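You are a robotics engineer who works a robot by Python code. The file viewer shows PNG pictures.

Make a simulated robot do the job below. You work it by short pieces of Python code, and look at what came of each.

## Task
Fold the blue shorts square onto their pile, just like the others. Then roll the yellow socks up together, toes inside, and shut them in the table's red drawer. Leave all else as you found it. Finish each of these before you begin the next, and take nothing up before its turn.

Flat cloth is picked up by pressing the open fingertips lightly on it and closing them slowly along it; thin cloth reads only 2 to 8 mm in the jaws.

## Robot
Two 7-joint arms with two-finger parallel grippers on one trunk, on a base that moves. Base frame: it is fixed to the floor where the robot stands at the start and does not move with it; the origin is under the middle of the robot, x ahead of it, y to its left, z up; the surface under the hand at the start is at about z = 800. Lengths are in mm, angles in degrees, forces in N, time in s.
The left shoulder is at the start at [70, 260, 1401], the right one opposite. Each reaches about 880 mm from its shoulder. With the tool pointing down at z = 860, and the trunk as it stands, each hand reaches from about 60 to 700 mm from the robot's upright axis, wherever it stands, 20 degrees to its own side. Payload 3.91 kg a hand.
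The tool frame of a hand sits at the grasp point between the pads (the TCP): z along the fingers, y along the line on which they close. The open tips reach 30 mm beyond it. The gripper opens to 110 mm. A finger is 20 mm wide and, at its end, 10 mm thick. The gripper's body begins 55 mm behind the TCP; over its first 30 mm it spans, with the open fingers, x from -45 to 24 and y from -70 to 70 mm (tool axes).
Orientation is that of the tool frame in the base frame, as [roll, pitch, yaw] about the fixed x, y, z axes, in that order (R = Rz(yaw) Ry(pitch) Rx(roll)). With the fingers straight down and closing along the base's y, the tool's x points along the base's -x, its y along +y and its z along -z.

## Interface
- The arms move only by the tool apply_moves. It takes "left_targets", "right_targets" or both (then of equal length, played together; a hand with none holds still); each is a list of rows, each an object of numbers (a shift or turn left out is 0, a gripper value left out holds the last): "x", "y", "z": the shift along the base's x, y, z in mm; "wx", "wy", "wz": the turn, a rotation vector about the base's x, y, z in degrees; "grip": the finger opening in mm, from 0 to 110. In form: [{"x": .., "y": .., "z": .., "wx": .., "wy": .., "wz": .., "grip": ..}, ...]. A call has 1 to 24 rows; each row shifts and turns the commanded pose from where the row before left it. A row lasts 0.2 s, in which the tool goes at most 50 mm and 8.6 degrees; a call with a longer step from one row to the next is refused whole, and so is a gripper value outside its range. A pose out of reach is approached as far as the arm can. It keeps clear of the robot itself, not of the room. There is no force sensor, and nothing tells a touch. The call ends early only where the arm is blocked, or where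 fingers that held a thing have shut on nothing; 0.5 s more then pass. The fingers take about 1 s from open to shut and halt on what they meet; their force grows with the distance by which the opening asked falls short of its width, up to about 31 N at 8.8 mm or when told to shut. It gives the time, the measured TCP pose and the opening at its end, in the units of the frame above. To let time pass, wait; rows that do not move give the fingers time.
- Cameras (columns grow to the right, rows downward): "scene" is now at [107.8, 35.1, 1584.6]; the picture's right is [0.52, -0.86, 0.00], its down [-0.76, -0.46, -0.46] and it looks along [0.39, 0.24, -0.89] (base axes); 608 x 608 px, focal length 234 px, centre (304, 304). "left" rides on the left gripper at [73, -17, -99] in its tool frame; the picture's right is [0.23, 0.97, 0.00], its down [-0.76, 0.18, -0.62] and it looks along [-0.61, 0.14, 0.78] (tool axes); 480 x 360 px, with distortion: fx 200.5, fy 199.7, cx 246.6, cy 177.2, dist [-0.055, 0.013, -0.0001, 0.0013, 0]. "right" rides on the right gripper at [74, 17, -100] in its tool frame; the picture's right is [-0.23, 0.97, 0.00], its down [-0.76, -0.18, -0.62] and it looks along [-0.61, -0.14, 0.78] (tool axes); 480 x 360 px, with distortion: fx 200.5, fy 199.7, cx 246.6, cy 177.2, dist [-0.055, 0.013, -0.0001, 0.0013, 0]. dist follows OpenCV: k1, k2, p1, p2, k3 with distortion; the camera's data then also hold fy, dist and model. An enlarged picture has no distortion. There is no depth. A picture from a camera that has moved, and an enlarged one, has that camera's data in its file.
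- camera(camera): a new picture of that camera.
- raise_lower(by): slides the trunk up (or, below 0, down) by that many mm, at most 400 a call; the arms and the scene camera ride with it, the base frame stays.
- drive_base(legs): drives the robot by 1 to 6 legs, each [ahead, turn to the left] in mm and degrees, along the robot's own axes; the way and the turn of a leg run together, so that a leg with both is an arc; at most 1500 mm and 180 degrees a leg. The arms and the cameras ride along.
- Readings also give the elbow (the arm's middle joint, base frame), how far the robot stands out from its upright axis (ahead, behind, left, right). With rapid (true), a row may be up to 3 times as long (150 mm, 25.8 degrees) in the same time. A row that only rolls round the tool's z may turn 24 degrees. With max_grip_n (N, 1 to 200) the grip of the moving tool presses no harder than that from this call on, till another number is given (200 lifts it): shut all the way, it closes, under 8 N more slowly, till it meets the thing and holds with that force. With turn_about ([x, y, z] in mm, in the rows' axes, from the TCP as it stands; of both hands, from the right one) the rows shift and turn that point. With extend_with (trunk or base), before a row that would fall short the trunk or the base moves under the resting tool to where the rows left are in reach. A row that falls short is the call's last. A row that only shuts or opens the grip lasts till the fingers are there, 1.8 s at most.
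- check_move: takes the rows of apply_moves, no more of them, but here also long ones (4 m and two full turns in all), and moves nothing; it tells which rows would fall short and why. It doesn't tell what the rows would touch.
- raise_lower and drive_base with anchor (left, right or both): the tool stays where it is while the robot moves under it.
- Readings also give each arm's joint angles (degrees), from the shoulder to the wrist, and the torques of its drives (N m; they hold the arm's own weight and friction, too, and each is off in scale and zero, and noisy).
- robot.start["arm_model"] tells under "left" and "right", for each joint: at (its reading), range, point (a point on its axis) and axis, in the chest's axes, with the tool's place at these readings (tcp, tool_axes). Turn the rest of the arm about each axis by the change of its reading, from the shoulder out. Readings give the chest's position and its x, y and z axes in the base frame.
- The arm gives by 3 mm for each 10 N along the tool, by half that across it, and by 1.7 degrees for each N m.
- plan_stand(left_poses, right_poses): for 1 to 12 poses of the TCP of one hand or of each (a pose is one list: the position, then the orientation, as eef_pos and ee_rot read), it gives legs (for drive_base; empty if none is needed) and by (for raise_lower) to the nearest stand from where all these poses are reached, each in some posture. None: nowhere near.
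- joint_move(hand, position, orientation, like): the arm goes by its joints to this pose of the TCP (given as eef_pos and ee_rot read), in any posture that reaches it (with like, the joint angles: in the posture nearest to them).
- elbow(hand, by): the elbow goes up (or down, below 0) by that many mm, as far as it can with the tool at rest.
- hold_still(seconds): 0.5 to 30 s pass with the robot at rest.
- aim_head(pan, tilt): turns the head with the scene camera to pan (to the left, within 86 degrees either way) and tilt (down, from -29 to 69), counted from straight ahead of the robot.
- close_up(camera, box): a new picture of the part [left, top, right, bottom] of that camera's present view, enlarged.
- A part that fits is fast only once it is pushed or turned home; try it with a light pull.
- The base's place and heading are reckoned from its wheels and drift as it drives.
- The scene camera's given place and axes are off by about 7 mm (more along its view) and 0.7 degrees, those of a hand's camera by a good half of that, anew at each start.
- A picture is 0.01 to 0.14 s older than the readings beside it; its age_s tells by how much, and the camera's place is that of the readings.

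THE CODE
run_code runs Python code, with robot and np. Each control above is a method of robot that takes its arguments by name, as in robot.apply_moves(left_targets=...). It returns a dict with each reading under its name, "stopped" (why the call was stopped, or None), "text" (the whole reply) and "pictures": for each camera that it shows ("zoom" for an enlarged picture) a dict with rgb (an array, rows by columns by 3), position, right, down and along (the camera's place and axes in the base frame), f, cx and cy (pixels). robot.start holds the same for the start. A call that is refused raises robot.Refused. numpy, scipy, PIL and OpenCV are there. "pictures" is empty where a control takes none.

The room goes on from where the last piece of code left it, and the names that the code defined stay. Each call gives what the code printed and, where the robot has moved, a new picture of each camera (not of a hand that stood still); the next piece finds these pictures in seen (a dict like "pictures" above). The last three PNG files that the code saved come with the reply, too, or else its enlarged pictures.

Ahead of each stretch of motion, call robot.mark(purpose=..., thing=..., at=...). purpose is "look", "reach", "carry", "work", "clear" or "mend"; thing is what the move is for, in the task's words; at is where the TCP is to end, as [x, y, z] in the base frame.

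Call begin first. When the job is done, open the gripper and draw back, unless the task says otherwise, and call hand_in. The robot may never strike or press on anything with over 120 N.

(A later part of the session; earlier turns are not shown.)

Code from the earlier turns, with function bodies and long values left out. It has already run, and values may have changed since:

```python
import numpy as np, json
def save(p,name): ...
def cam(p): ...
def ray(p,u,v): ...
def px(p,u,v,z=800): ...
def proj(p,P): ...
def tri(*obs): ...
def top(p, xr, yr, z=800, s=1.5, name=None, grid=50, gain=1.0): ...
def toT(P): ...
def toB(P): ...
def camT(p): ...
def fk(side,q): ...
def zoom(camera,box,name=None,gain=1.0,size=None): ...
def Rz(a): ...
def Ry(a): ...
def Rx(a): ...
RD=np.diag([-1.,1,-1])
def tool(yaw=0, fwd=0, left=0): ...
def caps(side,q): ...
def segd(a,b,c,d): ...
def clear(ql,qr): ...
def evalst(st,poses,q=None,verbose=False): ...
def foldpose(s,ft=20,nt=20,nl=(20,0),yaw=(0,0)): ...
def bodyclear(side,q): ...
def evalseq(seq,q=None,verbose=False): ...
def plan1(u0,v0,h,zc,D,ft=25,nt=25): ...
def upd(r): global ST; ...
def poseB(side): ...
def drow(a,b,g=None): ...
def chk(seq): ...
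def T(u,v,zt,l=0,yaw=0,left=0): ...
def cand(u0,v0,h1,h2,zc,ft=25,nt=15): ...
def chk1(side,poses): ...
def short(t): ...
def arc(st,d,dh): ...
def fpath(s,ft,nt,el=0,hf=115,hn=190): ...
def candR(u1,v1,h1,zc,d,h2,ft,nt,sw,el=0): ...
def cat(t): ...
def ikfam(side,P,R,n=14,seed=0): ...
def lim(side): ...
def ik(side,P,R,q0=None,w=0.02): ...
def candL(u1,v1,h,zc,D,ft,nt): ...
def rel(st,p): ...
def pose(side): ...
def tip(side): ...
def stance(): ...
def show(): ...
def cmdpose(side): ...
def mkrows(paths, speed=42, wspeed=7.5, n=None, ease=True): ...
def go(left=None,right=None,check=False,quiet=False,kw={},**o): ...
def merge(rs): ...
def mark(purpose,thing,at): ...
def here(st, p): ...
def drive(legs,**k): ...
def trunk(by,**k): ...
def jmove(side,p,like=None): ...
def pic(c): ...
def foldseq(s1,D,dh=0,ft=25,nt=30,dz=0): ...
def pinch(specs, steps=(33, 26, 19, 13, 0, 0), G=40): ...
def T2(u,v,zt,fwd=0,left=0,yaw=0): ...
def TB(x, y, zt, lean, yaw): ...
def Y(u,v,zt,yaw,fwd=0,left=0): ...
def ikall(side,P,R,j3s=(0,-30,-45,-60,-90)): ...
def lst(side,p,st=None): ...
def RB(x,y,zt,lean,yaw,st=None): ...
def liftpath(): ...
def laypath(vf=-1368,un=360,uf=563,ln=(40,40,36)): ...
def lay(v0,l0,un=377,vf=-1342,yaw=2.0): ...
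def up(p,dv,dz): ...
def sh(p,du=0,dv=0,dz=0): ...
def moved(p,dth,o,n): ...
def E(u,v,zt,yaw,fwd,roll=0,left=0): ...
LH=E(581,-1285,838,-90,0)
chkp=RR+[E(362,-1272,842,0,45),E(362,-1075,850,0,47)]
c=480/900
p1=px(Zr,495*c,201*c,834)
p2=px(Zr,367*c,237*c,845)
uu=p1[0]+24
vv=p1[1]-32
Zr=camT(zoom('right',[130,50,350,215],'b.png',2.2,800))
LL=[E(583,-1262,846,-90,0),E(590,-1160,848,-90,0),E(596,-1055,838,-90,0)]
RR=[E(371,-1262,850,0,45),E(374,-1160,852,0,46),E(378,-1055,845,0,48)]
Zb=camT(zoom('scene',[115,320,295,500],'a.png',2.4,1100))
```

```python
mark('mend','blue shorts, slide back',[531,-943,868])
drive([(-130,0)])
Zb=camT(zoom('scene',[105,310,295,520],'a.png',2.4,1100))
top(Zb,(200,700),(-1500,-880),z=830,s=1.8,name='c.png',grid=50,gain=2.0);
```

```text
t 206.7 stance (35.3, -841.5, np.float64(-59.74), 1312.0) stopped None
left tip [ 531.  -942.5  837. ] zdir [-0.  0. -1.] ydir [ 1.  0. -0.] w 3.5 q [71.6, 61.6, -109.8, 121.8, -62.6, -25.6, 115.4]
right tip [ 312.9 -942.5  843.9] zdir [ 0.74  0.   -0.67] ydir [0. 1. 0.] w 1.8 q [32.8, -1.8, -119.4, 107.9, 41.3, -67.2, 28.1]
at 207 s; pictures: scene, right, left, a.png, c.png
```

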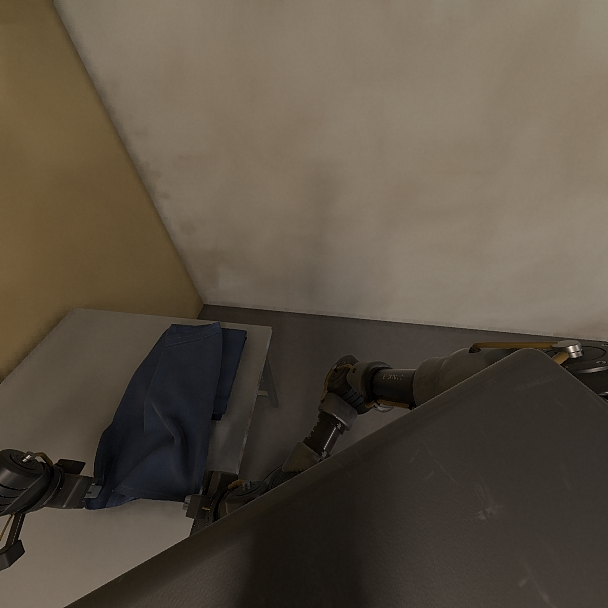

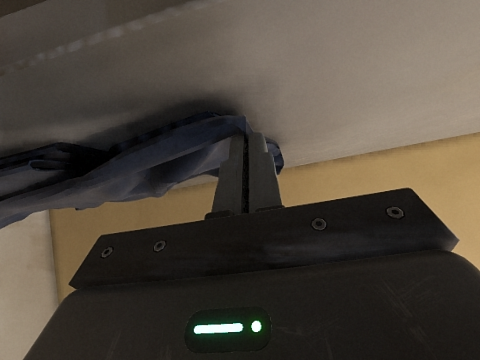

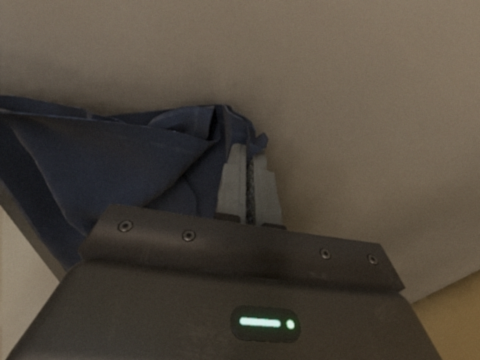

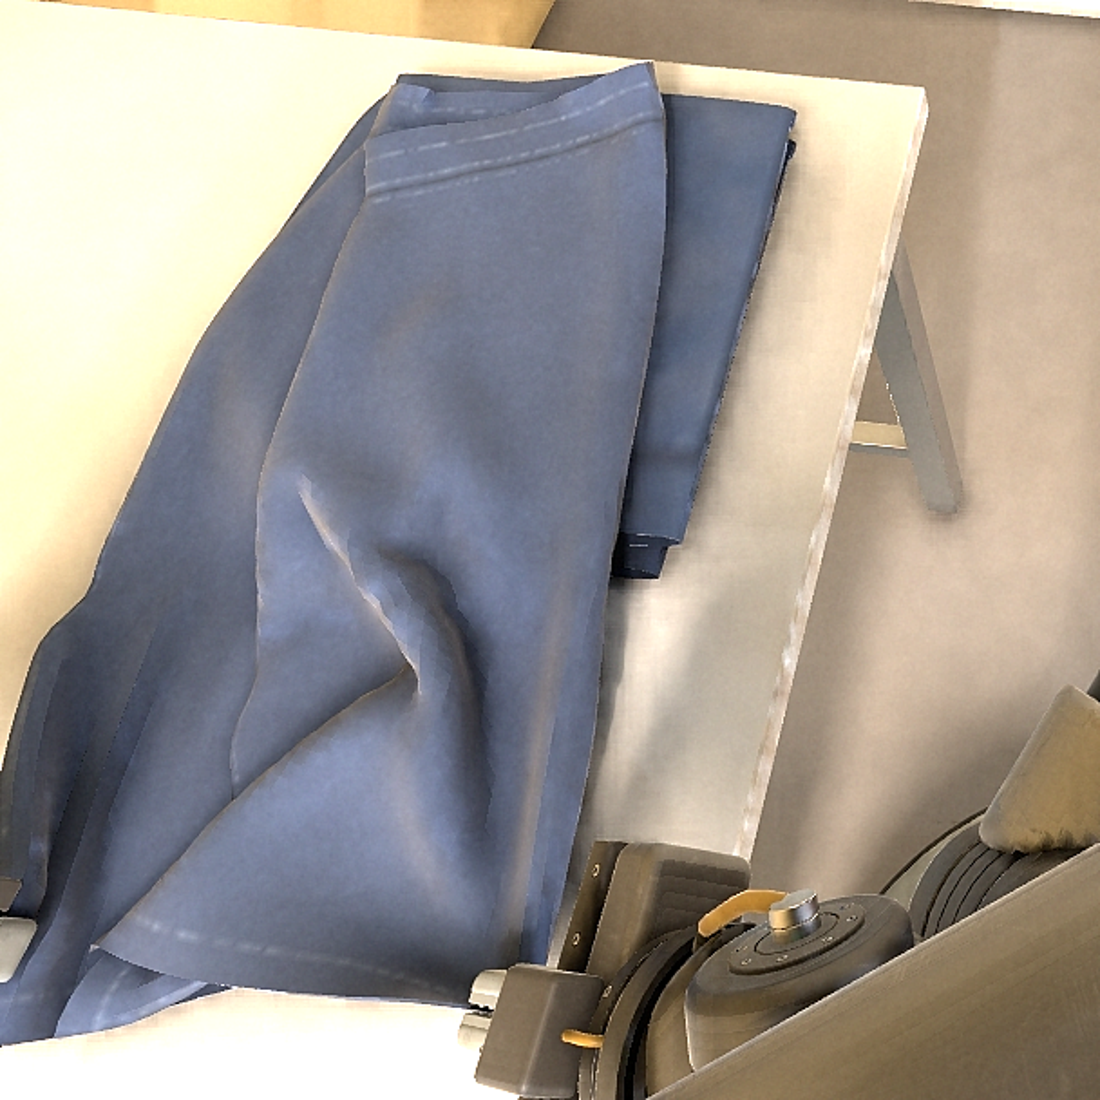

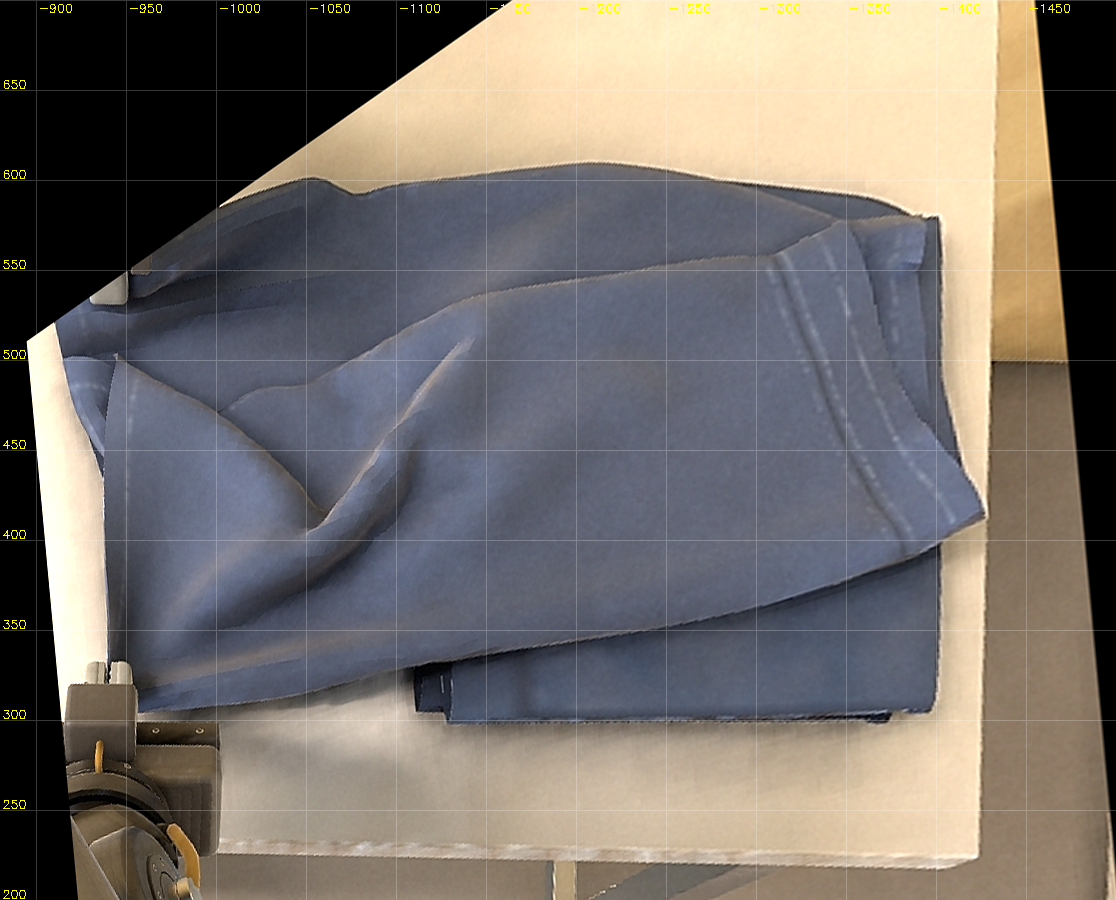

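```python
LL=[E(552,-922,825,-90,0),E(572,-908,810,-90,0)]; RR=[E(325,-943,836,0,48),E(338,-942,826,0,48)]
mark('mend','blue shorts, lower hem corner',LL[-1][0])
if go(left=LL,right=RR,check=True,speed=22):
    go(left=LL,right=RR,speed=22,quiet=True)
    go(left=[(*E(584,-907,811,-90,0),34)],n=2,quiet=True)
    L2=[(*E(590,-905,850,-90,0),40),(*E(530,-905,890,-90,0),45)]
    mark('mend','blue shorts, inner hem corner',L2[-1][0])
    go(left=L2,speed=30)
Zb=camT(zoom('scene',[75,350,255,530],'a.png',2.4,1100))
Zl=camT(zoom('left',[70,0,370,225],'b.png',2.2,1000))
```

```text
4 rows: every row is in reach
t 210.9 stance (35.3, -841.6, np.float64(-59.74), 1312.4) stopped None
left tip [ 529.2 -905.7  890.7] zdir [-0. -0. -1.] ydir [ 1.  0. -0.] w 44.5 q [77.0, 69.4, -108.1, 133.2, -69.9, -23.7, 120.3]
right tip [ 337.7 -941.5  826.1] zdir [ 0.75 -0.   -0.67] ydir [ 0.  1. -0.] w 1.8 q [29.9, -2.5, -114.0, 101.3, 31.9, -62.6, 31.9]
at 211 s; pictures: scene, right, left, a.png, b.png
```

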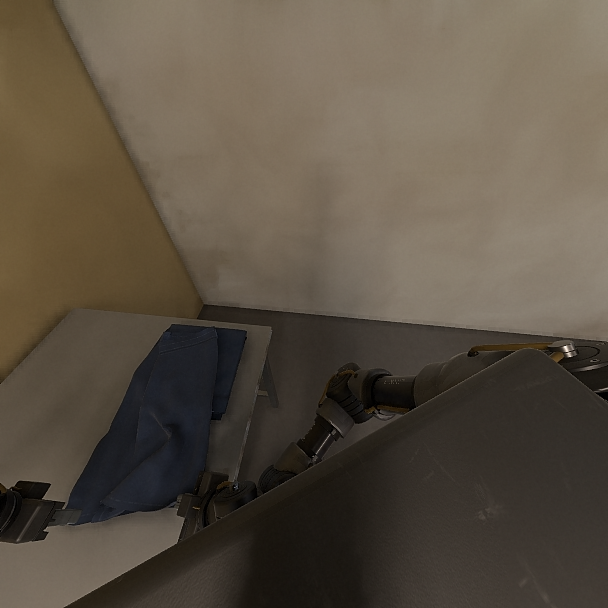

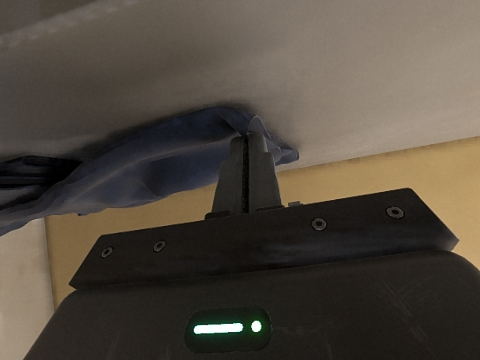

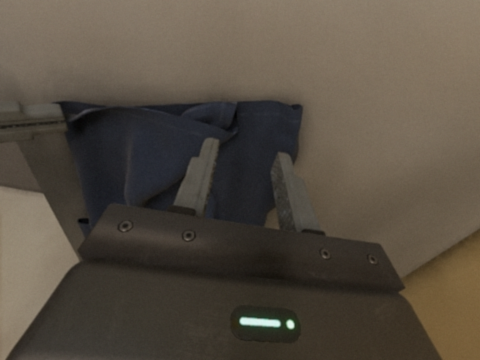

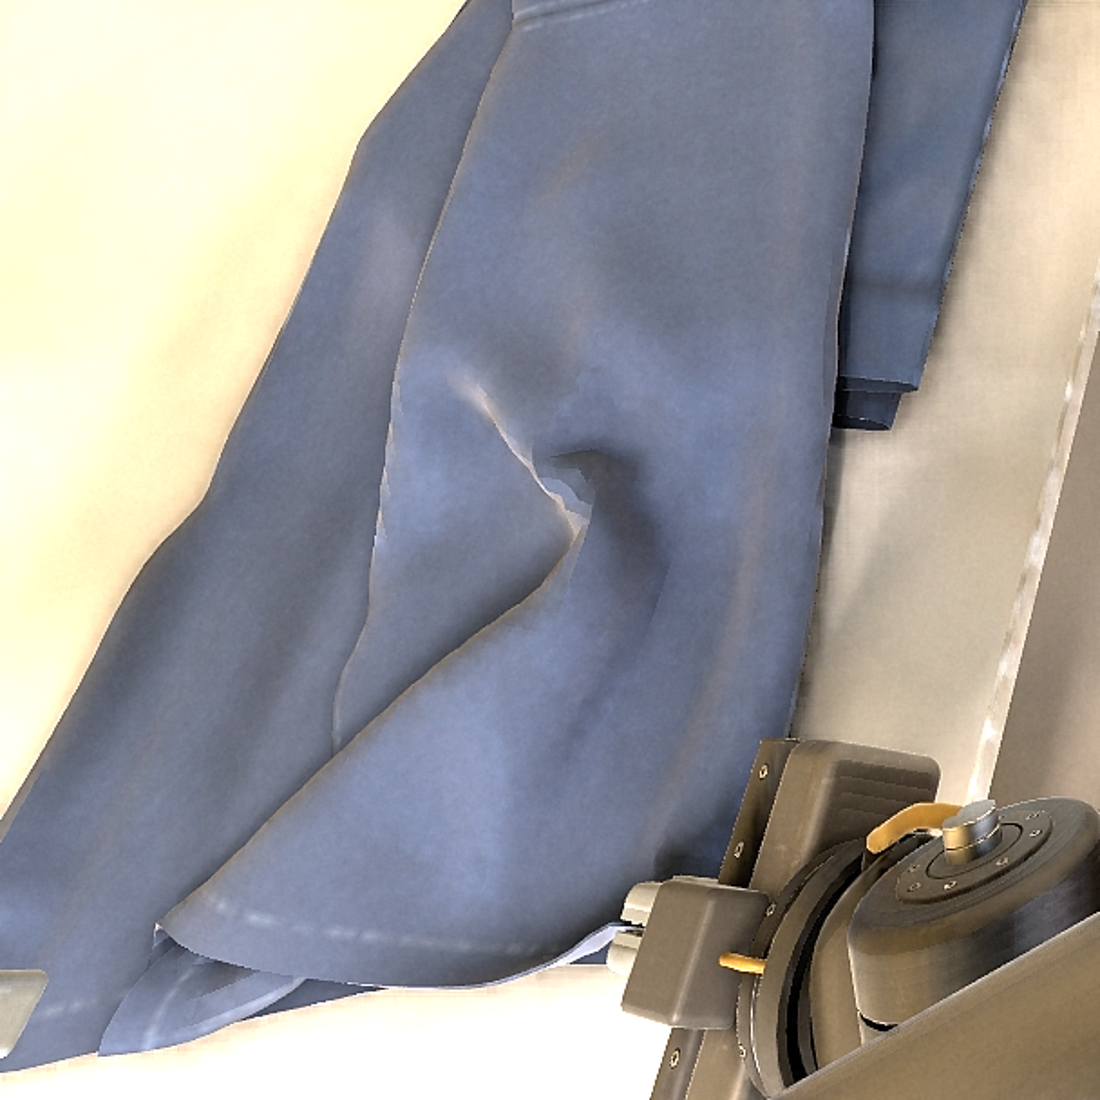

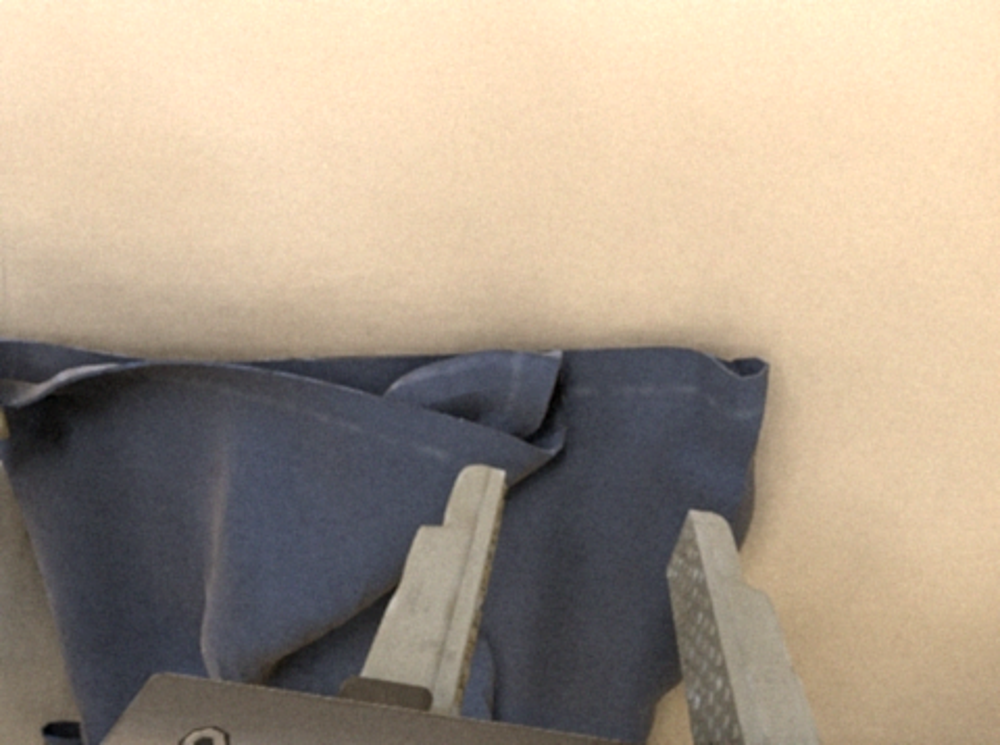

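```python
c=.48;b=608/1100
for nm,p,q in [('inner corner',(560,352),(98,1056)),('fold tip',(556,451),(155,925)),('seam goes under',(388,395),(305,979))]:
    print(nm,tri((Zl,p[0]*c,p[1]*c),(Zb,q[0]*b,q[1]*b)),[px(Zl,p[0]*c,p[1]*c,z)[:2].tolist() for z in(810,825)])
print('outer corner',px(Zl,768*c,362*c,810),'hem',px(Zl,620*c,349*c,804),px(Zl,250*c,358*c,804))
Zl2=camT(zoom('left',[170,85,270,160],'b.png',2.6,1000))
top(Zb,(250,700),(-1250,-840),z=812,s=2.2,name='c.png',grid=50,gain=2.0);
```

```text
inner corner (array([ 515.2, -891.3,  833.1]), [2.0, 2.0]) [[516.8, -900.5], [516.5, -895.6]]
fold tip (array([ 520.7, -925.1,  828.7]), [1.3, 1.3]) [[522.5, -935.4], [521.7, -928.0]]
seam goes under (array([ 463.2, -918.3,  822.2]), [4.7, 4.7]) [[462.5, -928.3], [466.1, -921.4]]
outer corner [ 584.3 -887.8  810. ] hem [ 536.4 -896.8  804. ] [ 415.1 -928.7  804. ]
at 211 s; pictures: b.png, c.png
```

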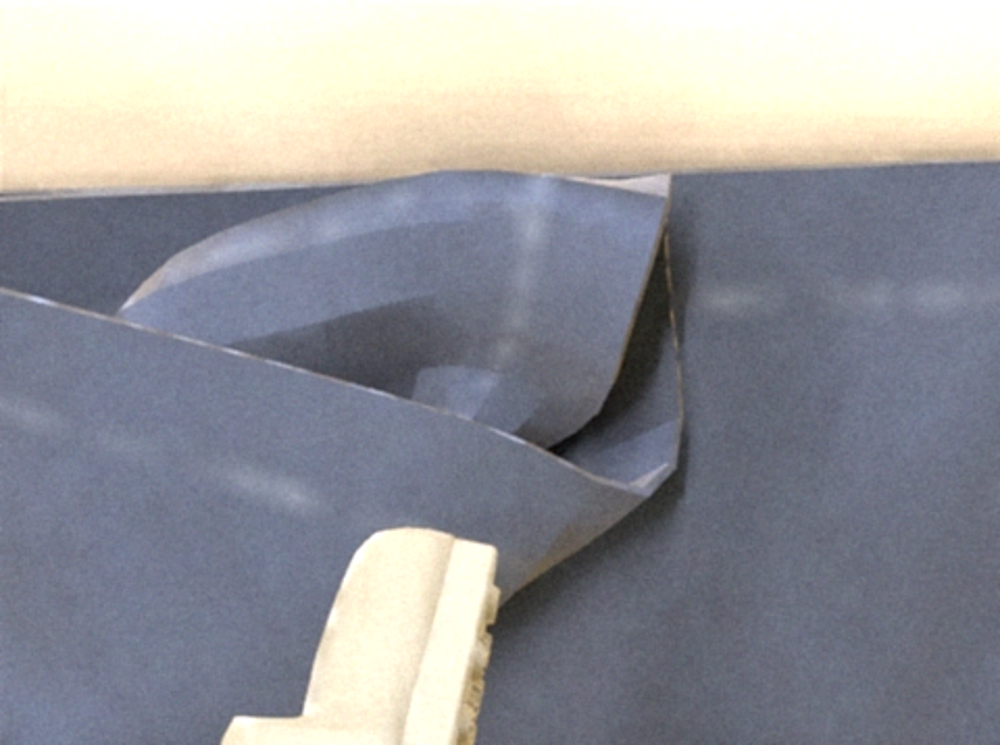

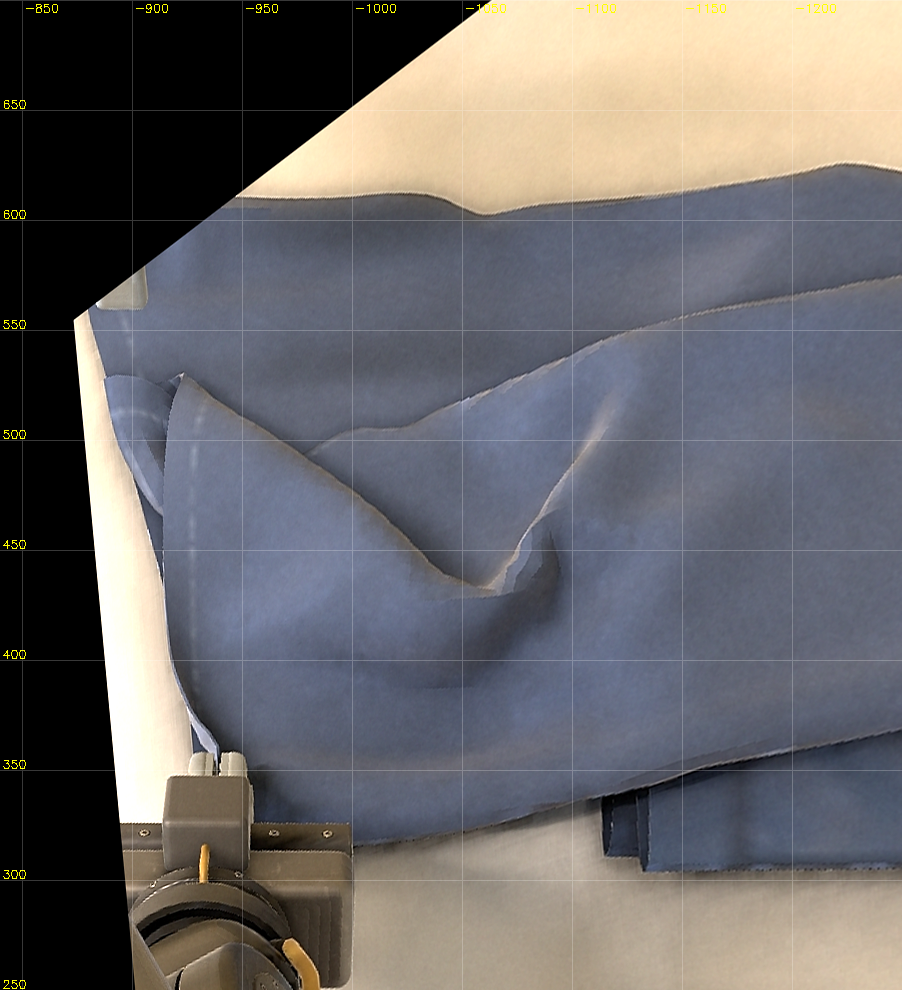

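```python
show()
ps=pic('scene'); pl=pic('left'); pr=pic('right')
from PIL import Image
Image.fromarray(ps['rgb']).save('s.png')
Image.fromarray(pl['rgb']).resize((960,720)).save('l.png')
Image.fromarray(pr['rgb']).resize((960,720)).save('r.png')
```

```text
t 210.9 stance (35.3, -841.6, np.float64(-59.74), 1312.4) stopped None
left tip [ 529.2 -905.7  890.7] zdir [-0. -0. -1.] ydir [ 1.  0. -0.] w 44.5 q [77.0, 69.4, -108.1, 133.2, -69.9, -23.7, 120.3]
right tip [ 337.7 -941.5  826.1] zdir [ 0.75 -0.   -0.67] ydir [ 0.  1. -0.] w 1.8 q [29.9, -2.5, -114.0, 101.3, 31.9, -62.6, 31.9]
at 211 s; pictures: s.png, l.png, r.png
```

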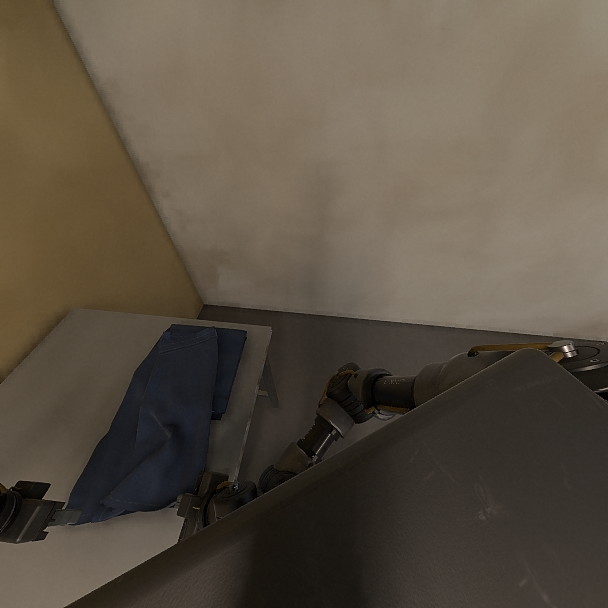

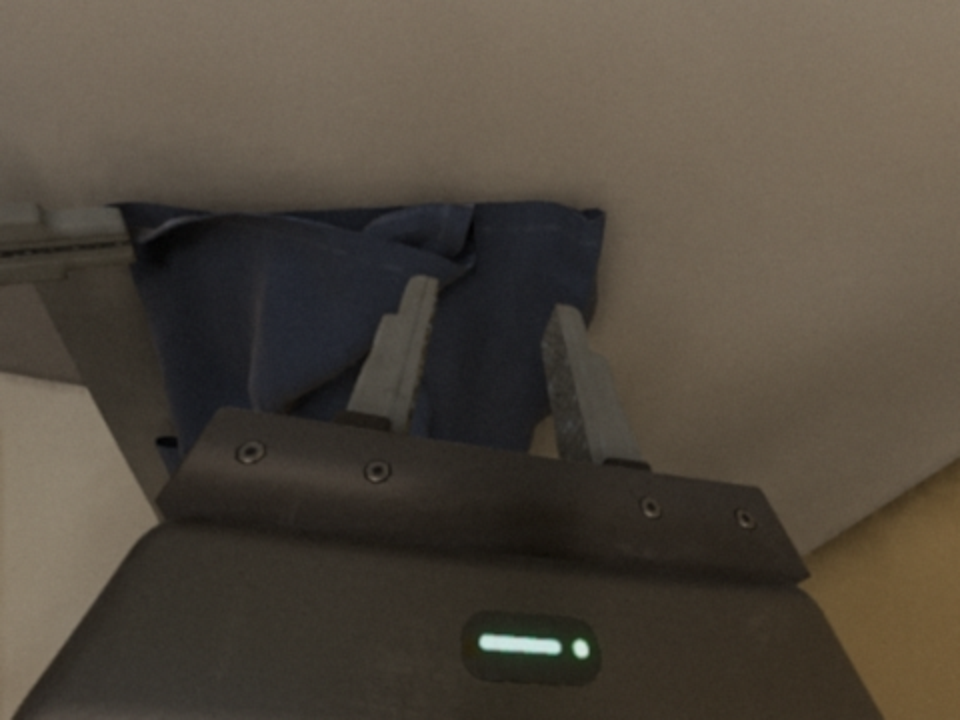

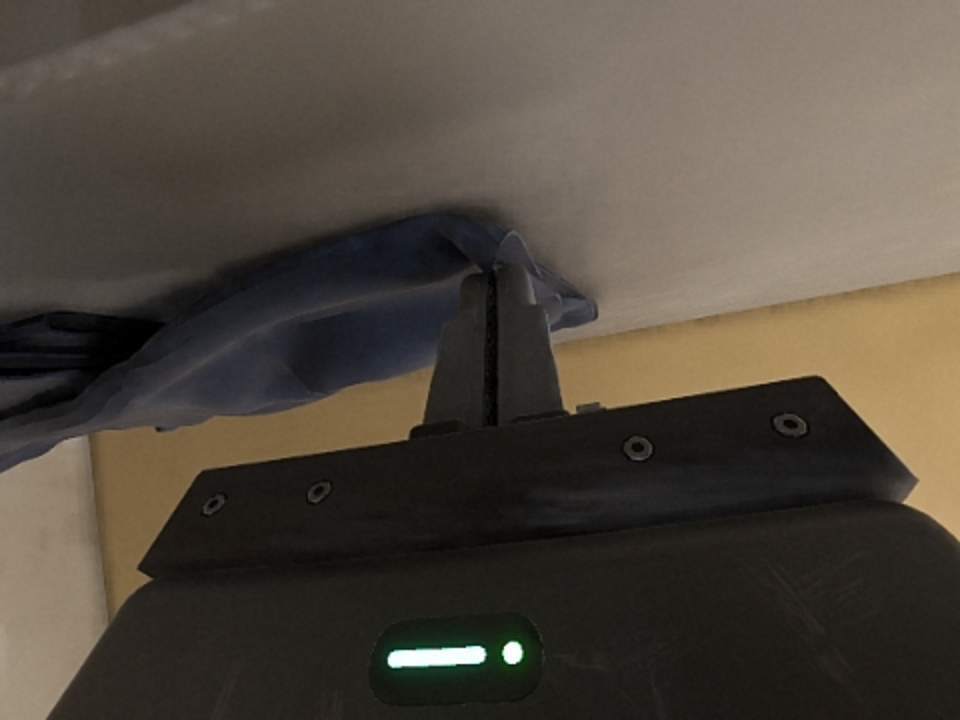

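```python
zl=camT(zoom('left',[140,70,280,175],'zl.png',gain=2.2,size=1100))
zs=camT(zoom('scene',[60,395,220,555],'zs.png',gain=2.2,size=1000))
zs2=camT(zoom('scene',[50,310,280,540]))
top(zs2,(250,680),(-1480,-830),z=815,s=1.7,name='t.png',gain=2.2)
```

```text
at 211 s; pictures: zl.png, zs.png, t.png
```

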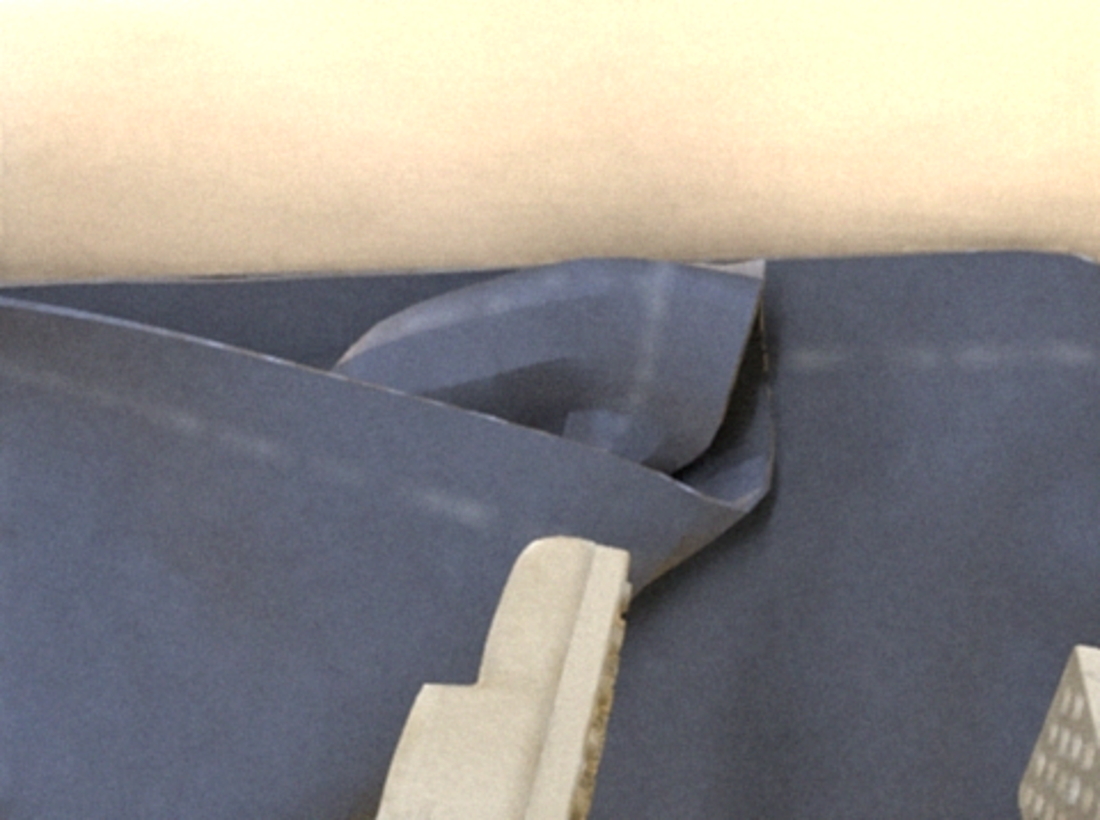

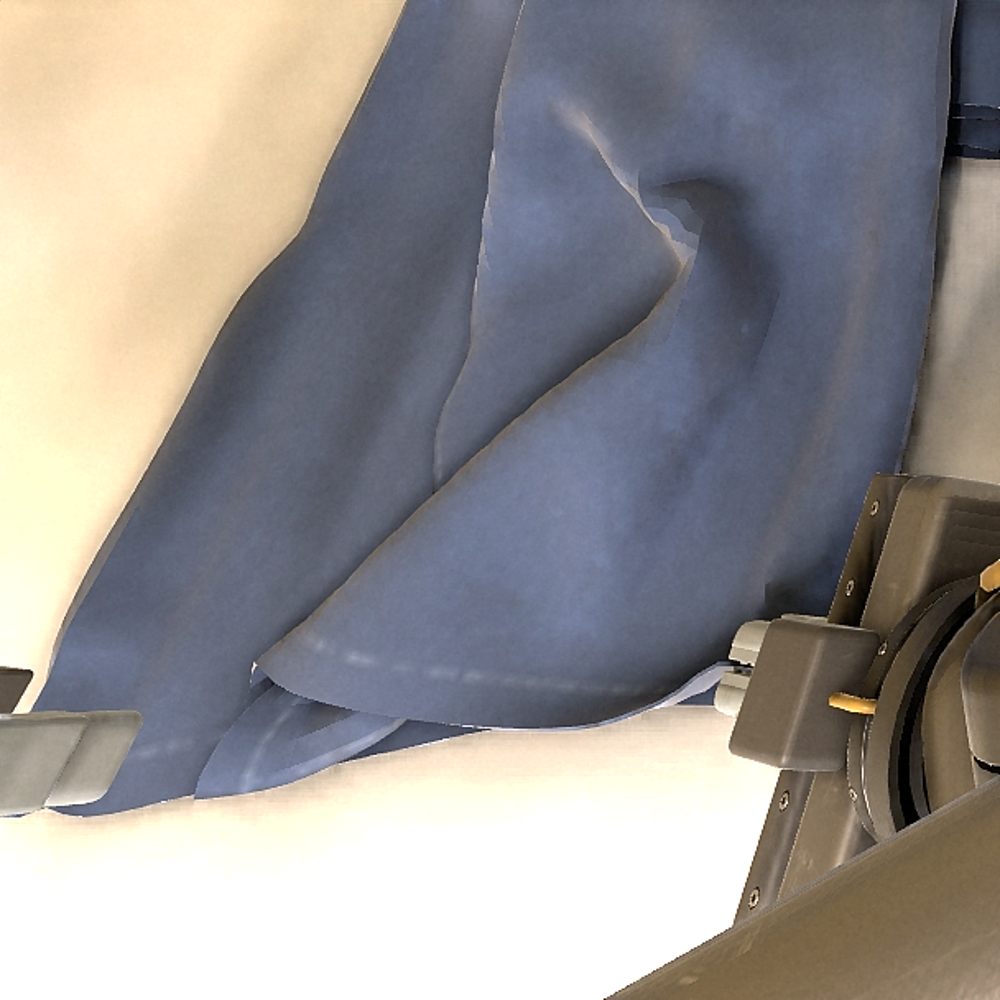

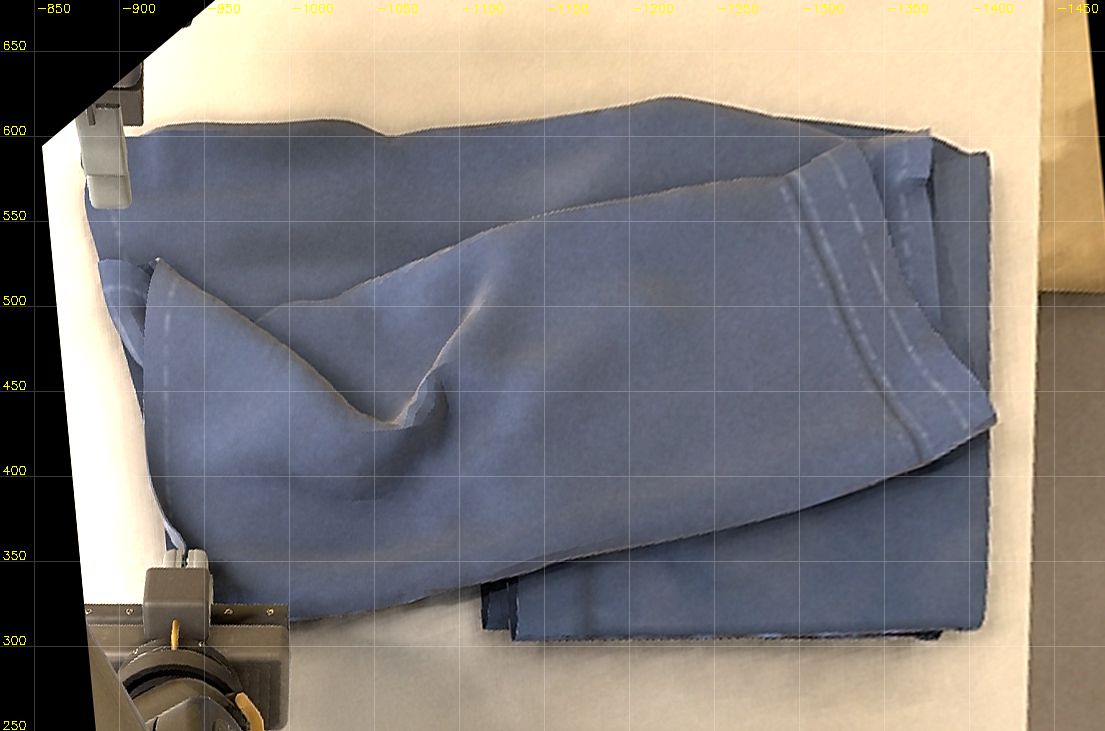

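```python
kl=480/1100; ks=608/1000
print('corner',tri((zl,762*kl,268*kl),(zs,197*ks,797*ks)))
print('foldtip',tri((zl,745*kl,510*kl),(zs,255*ks,665*ks)))
print('stitch cross',tri((zl,660*kl,275*kl),(zs,235*ks,780*ks)))
print('dip',tri((zl,620*kl,425*kl),(zs,300*ks,712*ks)))
am=robot.start['arm_model']['left']
print([j['range'] for j in am['joints']] if 'joints' in am else am)
for y0,y1 in((-20,-200),(160,-30)):
    print(y0,y1)
    print(lst('left',E(508,-898,812,y0,0),stance()))
    print(lst('left',E(590,-890,830,y1,0),stance()))
```

```text
corner (array([ 515.3, -891.9,  832.2]), [2.3, 2.3])
foldtip (array([ 519.7, -925.5,  829.5]), [1.9, 1.9])
stitch cross (array([ 504.1, -896.4,  832.7]), [1.2, 1.2])
dip (array([ 499.9, -916.7,  825.9]), [4.5, 4.5])
{'at': [-3.15, -1.76, 21.29, 102.14, -3.56, -98.58, -17.69], 'range': [[-66.0, 170.0], [-23.0, 147.0], [-147.0, 147.0], [2.0, 144.0], [-84.0, 84.0], [-115.0, 115.0], [-172.0, 172.0]], 'point': [[69.9, 187.6, 0.1], [69.9, 260.0, 0.1], [63.6, 256.5, -113.2], [77.9, 259.7, -379.5], [295.9, 344.9, -375.6], [368.9, 368.4, -364.0], [368.9, 368.4, -419.0]], 'axis': [[0.0, -1.0, -0.0001], [0.9985, 0.0, -0.0549], [0.0549, 0.0306, 0.998], [0.3641, -0.9313, 0.0086], [-0.1419, -0.0464, 0.9888], [0.3062, -0.952, -0.0007], [0.0002, -0.0007, 1.0]], 'slides': [False, False, False, False, False, False, False], 'tcp': [368.9, 368.5, -554.0], 'tool_axes': [[-1.0, -0.0025, 0.0002], [-0.0025, 1.0, 0.0007], [-0.0002, 0.0007, -1.0]]}
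-20 -200
[[-16, 17, 0, 125, 42, -114, 5]]
[[22, 69, -45, 115, -78, -27, -16], [32, 71, -60, 115, -72, -25, -15], [55, 73, -90, 116, -62, -23, -13]]
160 -30
[[28, 63, -60, 124, -80, -36, 0], [49, 65, -90, 125, -66, -34, 2]]
[[22, 69, -45, 115, -78, -27, 154], [32, 71, -60, 115, -72, -25, 155], [55, 73, -90, 116, -62, -23, 157]]
at 211 s; pictures: none, as the robot has not moved
```

```python
from scipy.spatial.transform import Rotation as Rot
def L(u,v,zt,az,lean,roll=0):
    # fingers lean toward azimuth az (deg) by lean; at roll 0 the closing line lies in that vertical plane, tool y points against az
    R=Rz(az+90)@Rx(-lean)@RD@Rz(roll); return (np.array([u,v,zt],float)-30*R[:,2],R)
p=L(505,-900,820,-125,35); print(p[1].round(2))
for az,lean in((-120,35),(-130,35),(-135,30),(-125,45)):
    print(az,lean,lst('left',L(505,-900,820,az,lean),stance()))
    go(left=[L(520,-880,850,az,lean),L(505,-900,820,az,lean)],check=True)
```

```text
[[-0.82  0.47 -0.33]
 [ 0.57  0.67 -0.47]
 [ 0.   -0.57 -0.82]]
-120 35 [[-34, 64, 0, 116, -44, -7, 122], [-22, 78, -30, 117, -21, -4, 127], [-11, 81, -45, 117, -16, -4, 128], [2, 82, -60, 117, -13, -4, 129], [28, 83, -90, 117, -8, -4, 130]]
12 rows: every row is in reach
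-130 35 [[-27, 62, 0, 113, -55, -3, 114], [-16, 77, -30, 114, -31, 1, 120], [-5, 80, -45, 114, -26, 1, 121], [7, 81, -60, 114, -22, 2, 122], [33, 82, -90, 114, -16, 2, 124]]
11 rows: every row is in reach
-135 30 [[-21, 59, 0, 114, -66, -8, 114], [-10, 75, -30, 115, -42, -4, 119], [0, 78, -45, 116, -36, -3, 120], [12, 80, -60, 116, -32, -3, 121], [37, 81, -90, 116, -25, -2, 123]]
10 rows: every row is in reach
-125 45 [[-34, 63, 0, 108, -42, 9, 112], [-24, 77, -30, 109, -17, 12, 119], [-13, 80, -45, 110, -12, 13, 121], [-1, 82, -60, 110, -8, 13, 122], [25, 83, -90, 110, -2, 13, 124]]
12 rows: every row is in reach
at 211 s; pictures: scene
```

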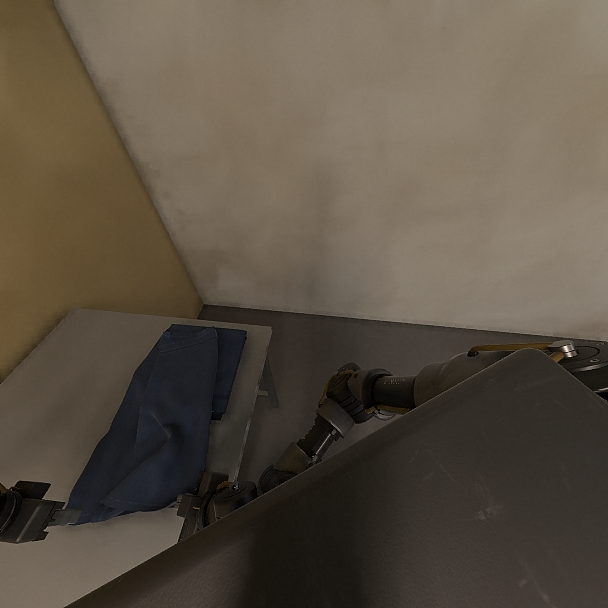

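```python
mark('mend','blue shorts: tucked hem corner',(504,-907,825))
g=L(504,-907,825,-125,45); zax=g[1][:,2]
pre=(g[0]-42*zax,g[1])
go(left=[(pre[0]-15*zax+np.array([0,0,10]),g[1],34),(*pre,34)])
zl=camT(zoom('left',[150,70,350,220],'zl.png',gain=2.2,size=1100))
print(proj(zl,np.array([[515.3,-891.9,832.2],[519.7,-925.5,829.5]]))*1100/480)
```

```text
t 213.8 stance (35.3, -841.6, np.float64(-59.74), 1312.4) stopped None
left tip [ 520.3 -882.6  855.1] zdir [-0.41 -0.58 -0.7 ] ydir [ 0.4   0.58 -0.71] w 33.5 q [56.5, 88.8, -121.4, 112.4, -1.3, 16.7, 124.7]
right tip [ 337.9 -941.6  826.2] zdir [ 0.75 -0.   -0.67] ydir [ 0.  1. -0.] w 1.8 q [29.9, -2.5, -114.0, 101.3, 31.9, -62.6, 31.9]
[[581.48077748 373.36473295]
 [462.28707891 416.61176416]]
at 214 s; pictures: scene, left, zl.png
```

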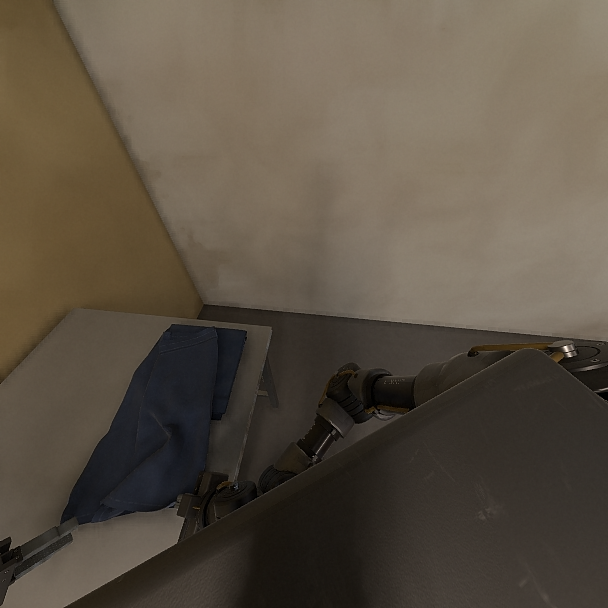

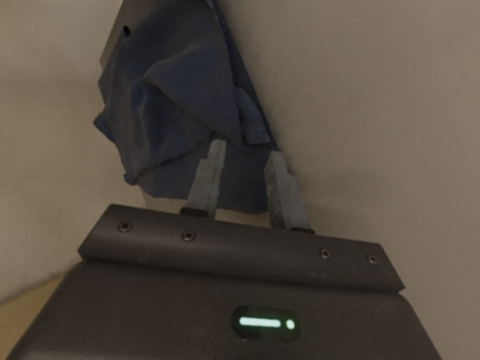

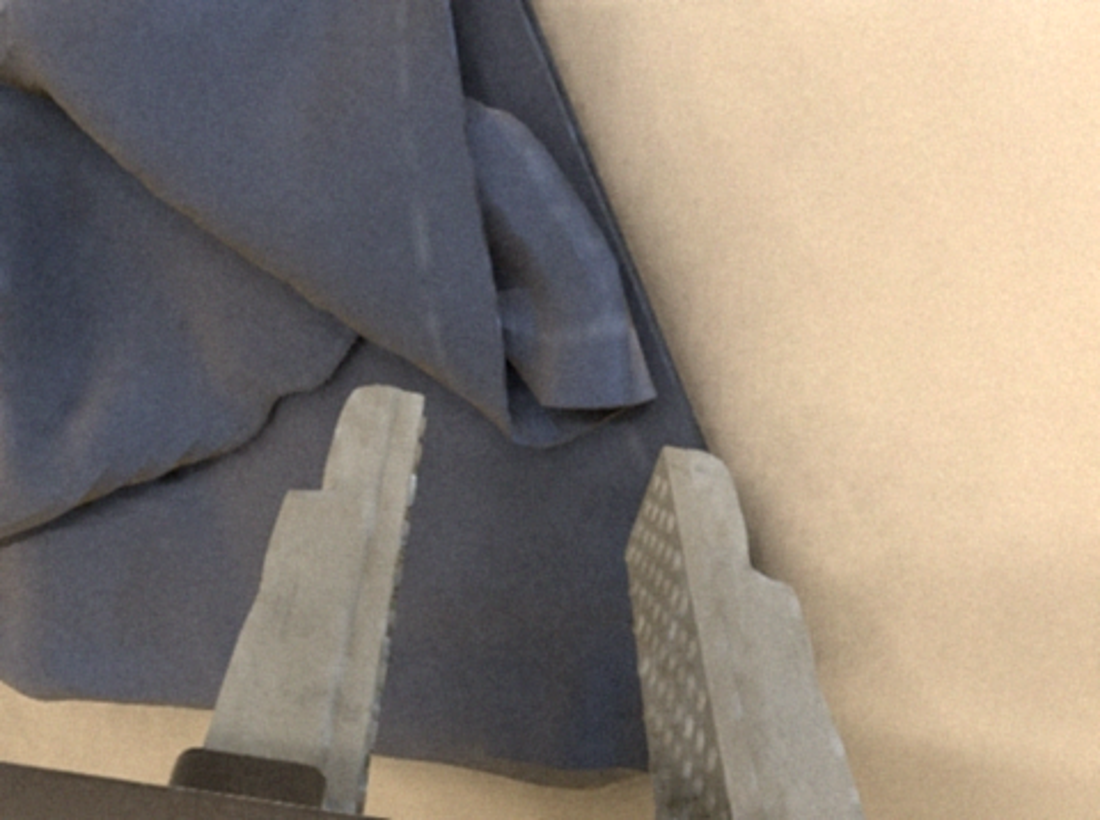

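```python
c=tri((zl,655*kl,398*kl),(pl,237.2,102.8)); print('corner LL',c)
print('corner L S',tri((zl,655*kl,398*kl),(zs,197*ks,797*ks)))
print('all',tri((zl,655*kl,398*kl),(pl,237.2,102.8),(zs,197*ks,797*ks)))
print('foldtip LL',tri((zl,510*kl,432*kl),(pl,235.5,134)))
print('foldtip LS',tri((zl,510*kl,432*kl),(zs,255*ks,665*ks)))
print('cross',tri((zl,625*kl,322*kl),(pl,224,104.5)),tri((zl,625*kl,322*kl),(zs,235*ks,780*ks)))
```

```text
corner LL (array([ 520.9, -903.1,  802.7]), [3.0, 3.0])
corner L S (array([ 522. , -888.7,  819.5]), [0.0, 0.0])
all (array([ 519.8, -891.4,  821.9]), [4.2, 6.1, 2.5])
foldtip LL (array([ 524.8, -937.2,  808.2]), [1.6, 1.6])
foldtip LS (array([ 524.5, -923.7,  820.2]), [0.3, 0.3])
cross (array([ 507. , -909.5,  799.4]), [2.6, 2.6]) (array([ 510.3, -893.3,  819.4]), [1.5, 1.5])
at 214 s; pictures: none, as the robot has not moved
```

```python
P,R=pose('left')
for x in(10,-10):
  for y in(16.75,-16.75):
    print(x,y,(proj(zl,(P+R@np.array([x,y,30]))[None])*1100/480).round())
print(zl['position'],pl['position'])
for z in(806,812,818,824): print(z,px(zl,655*kl,398*kl,z),px(pl,237.2,102.8,z),px(zs,197*ks,797*ks,z))
print('lower hem corner',px(zl,665*kl,780*kl,803),px(pl,302,105,803))
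```

```text
10 16.75 [[666. 393.]]
10 -16.75 [[419. 340.]]
-10 16.75 [[624. 513.]]
-10 -16.75 [[396. 468.]]
[ 506.6055712 -775.5022084  957.2      ] [ 511.96114211 -832.79032113 1018.8       ]
806 [ 523.5 -899.8  806. ] [ 517.8 -902.5  806. ] [ 530.9 -887.1  806. ]
812 [ 522.9 -894.9  812. ] [ 517.7 -900.6  812. ] [ 526.9 -887.8  812. ]
818 [ 522.2 -889.9  818. ] [ 517.5 -898.6  818. ] [ 523.  -888.5  818. ]
824 [ 521.5 -885.   824. ] [ 517.3 -896.6  824. ] [ 519.  -889.2  824. ]
lower hem corner [ 603.8 -918.1  803. ] [ 586.2 -889.5  803. ]
at 214 s; pictures: none, as the robot has not moved
```

```python
def fixL(p,d=-6.0):
    q=dict(p); q['position']=np.array(p['position'])+d*np.array(p['down']); return q
a,b=fixL(zl),fixL(pl)
for x in(10,-10):
  for y in(16.75,-16.75):
    print(x,y,(proj(a,(P+R@np.array([x,y,30]))[None])*1100/480).round())
print('corner',tri((a,655*kl,398*kl),(b,237.2,102.8)),tri((a,655*kl,398*kl),(zs,197*ks,797*ks)))
print('cross',tri((a,625*kl,322*kl),(b,224,104.5)))
print('foldtip',tri((a,510*kl,432*kl),(b,235.5,134)))
for z in(806,812,818,824): print(z,px(a,655*kl,398*kl,z),px(b,237.2,102.8,z))
print('lower hem', px(a,700*kl,440*kl,804),px(a,540*kl,30*kl,804),px(b,250,101.5,804),px(b,200,103,804))
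```

```text
10 16.75 [[666. 438.]]
10 -16.75 [[419. 386.]]
-10 16.75 [[624. 554.]]
-10 -16.75 [[396. 511.]]
corner (array([ 516.9, -895.5,  809.6]), [0.3, 0.3]) (array([ 518. , -887.9,  821.4]), [2.6, 2.6])
cross (array([ 503.7, -901.3,  806.8]), [0.0, 0.0])
foldtip (array([ 520.5, -927.9,  814.7]), [1.0, 1.0])
806 [ 517.6 -898.4  806. ] [ 516.6 -896.8  806. ]
812 [ 517.  -893.5  812. ] [ 516.5 -894.8  812. ]
818 [ 516.3 -888.5  818. ] [ 516.3 -892.8  818. ]
824 [ 515.6 -883.6  824. ] [ 516.1 -890.9  824. ]
lower hem [ 526.2 -891.7  804. ] [ 452.6 -910.6  804. ] [ 529.4 -893.   804. ] [ 478.7 -906.4  804. ]
at 214 s; pictures: none, as the robot has not moved
```

```python
mark('mend','blue shorts: tucked hem corner',(510,-901,808))
go(left=[(*E(511,-899,842,-80,0),36),(*E(510,-901,807.5,-80,0),36)])
zl=fixL(camT(zoom('left',[170,90,330,210],'zl.png',gain=2.2,size=1100)))
```

```text
t 216.6 stance (35.3, -841.6, np.float64(-59.74), 1312.0) stopped None
left tip [ 508.6 -900.6  807.7] zdir [ 0.  0. -1.] ydir [0.99 0.17 0.  ] w 36.5 q [68.4, 62.9, -117.4, 124.2, -53.5, -33.0, 122.4]
right tip [ 337.6 -941.3  826.2] zdir [ 0.75 -0.   -0.67] ydir [ 0.  1. -0.] w 1.8 q [30.0, -2.5, -114.0, 101.4, 31.9, -62.7, 31.9]
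at 217 s; pictures: scene, left, zl.png
```

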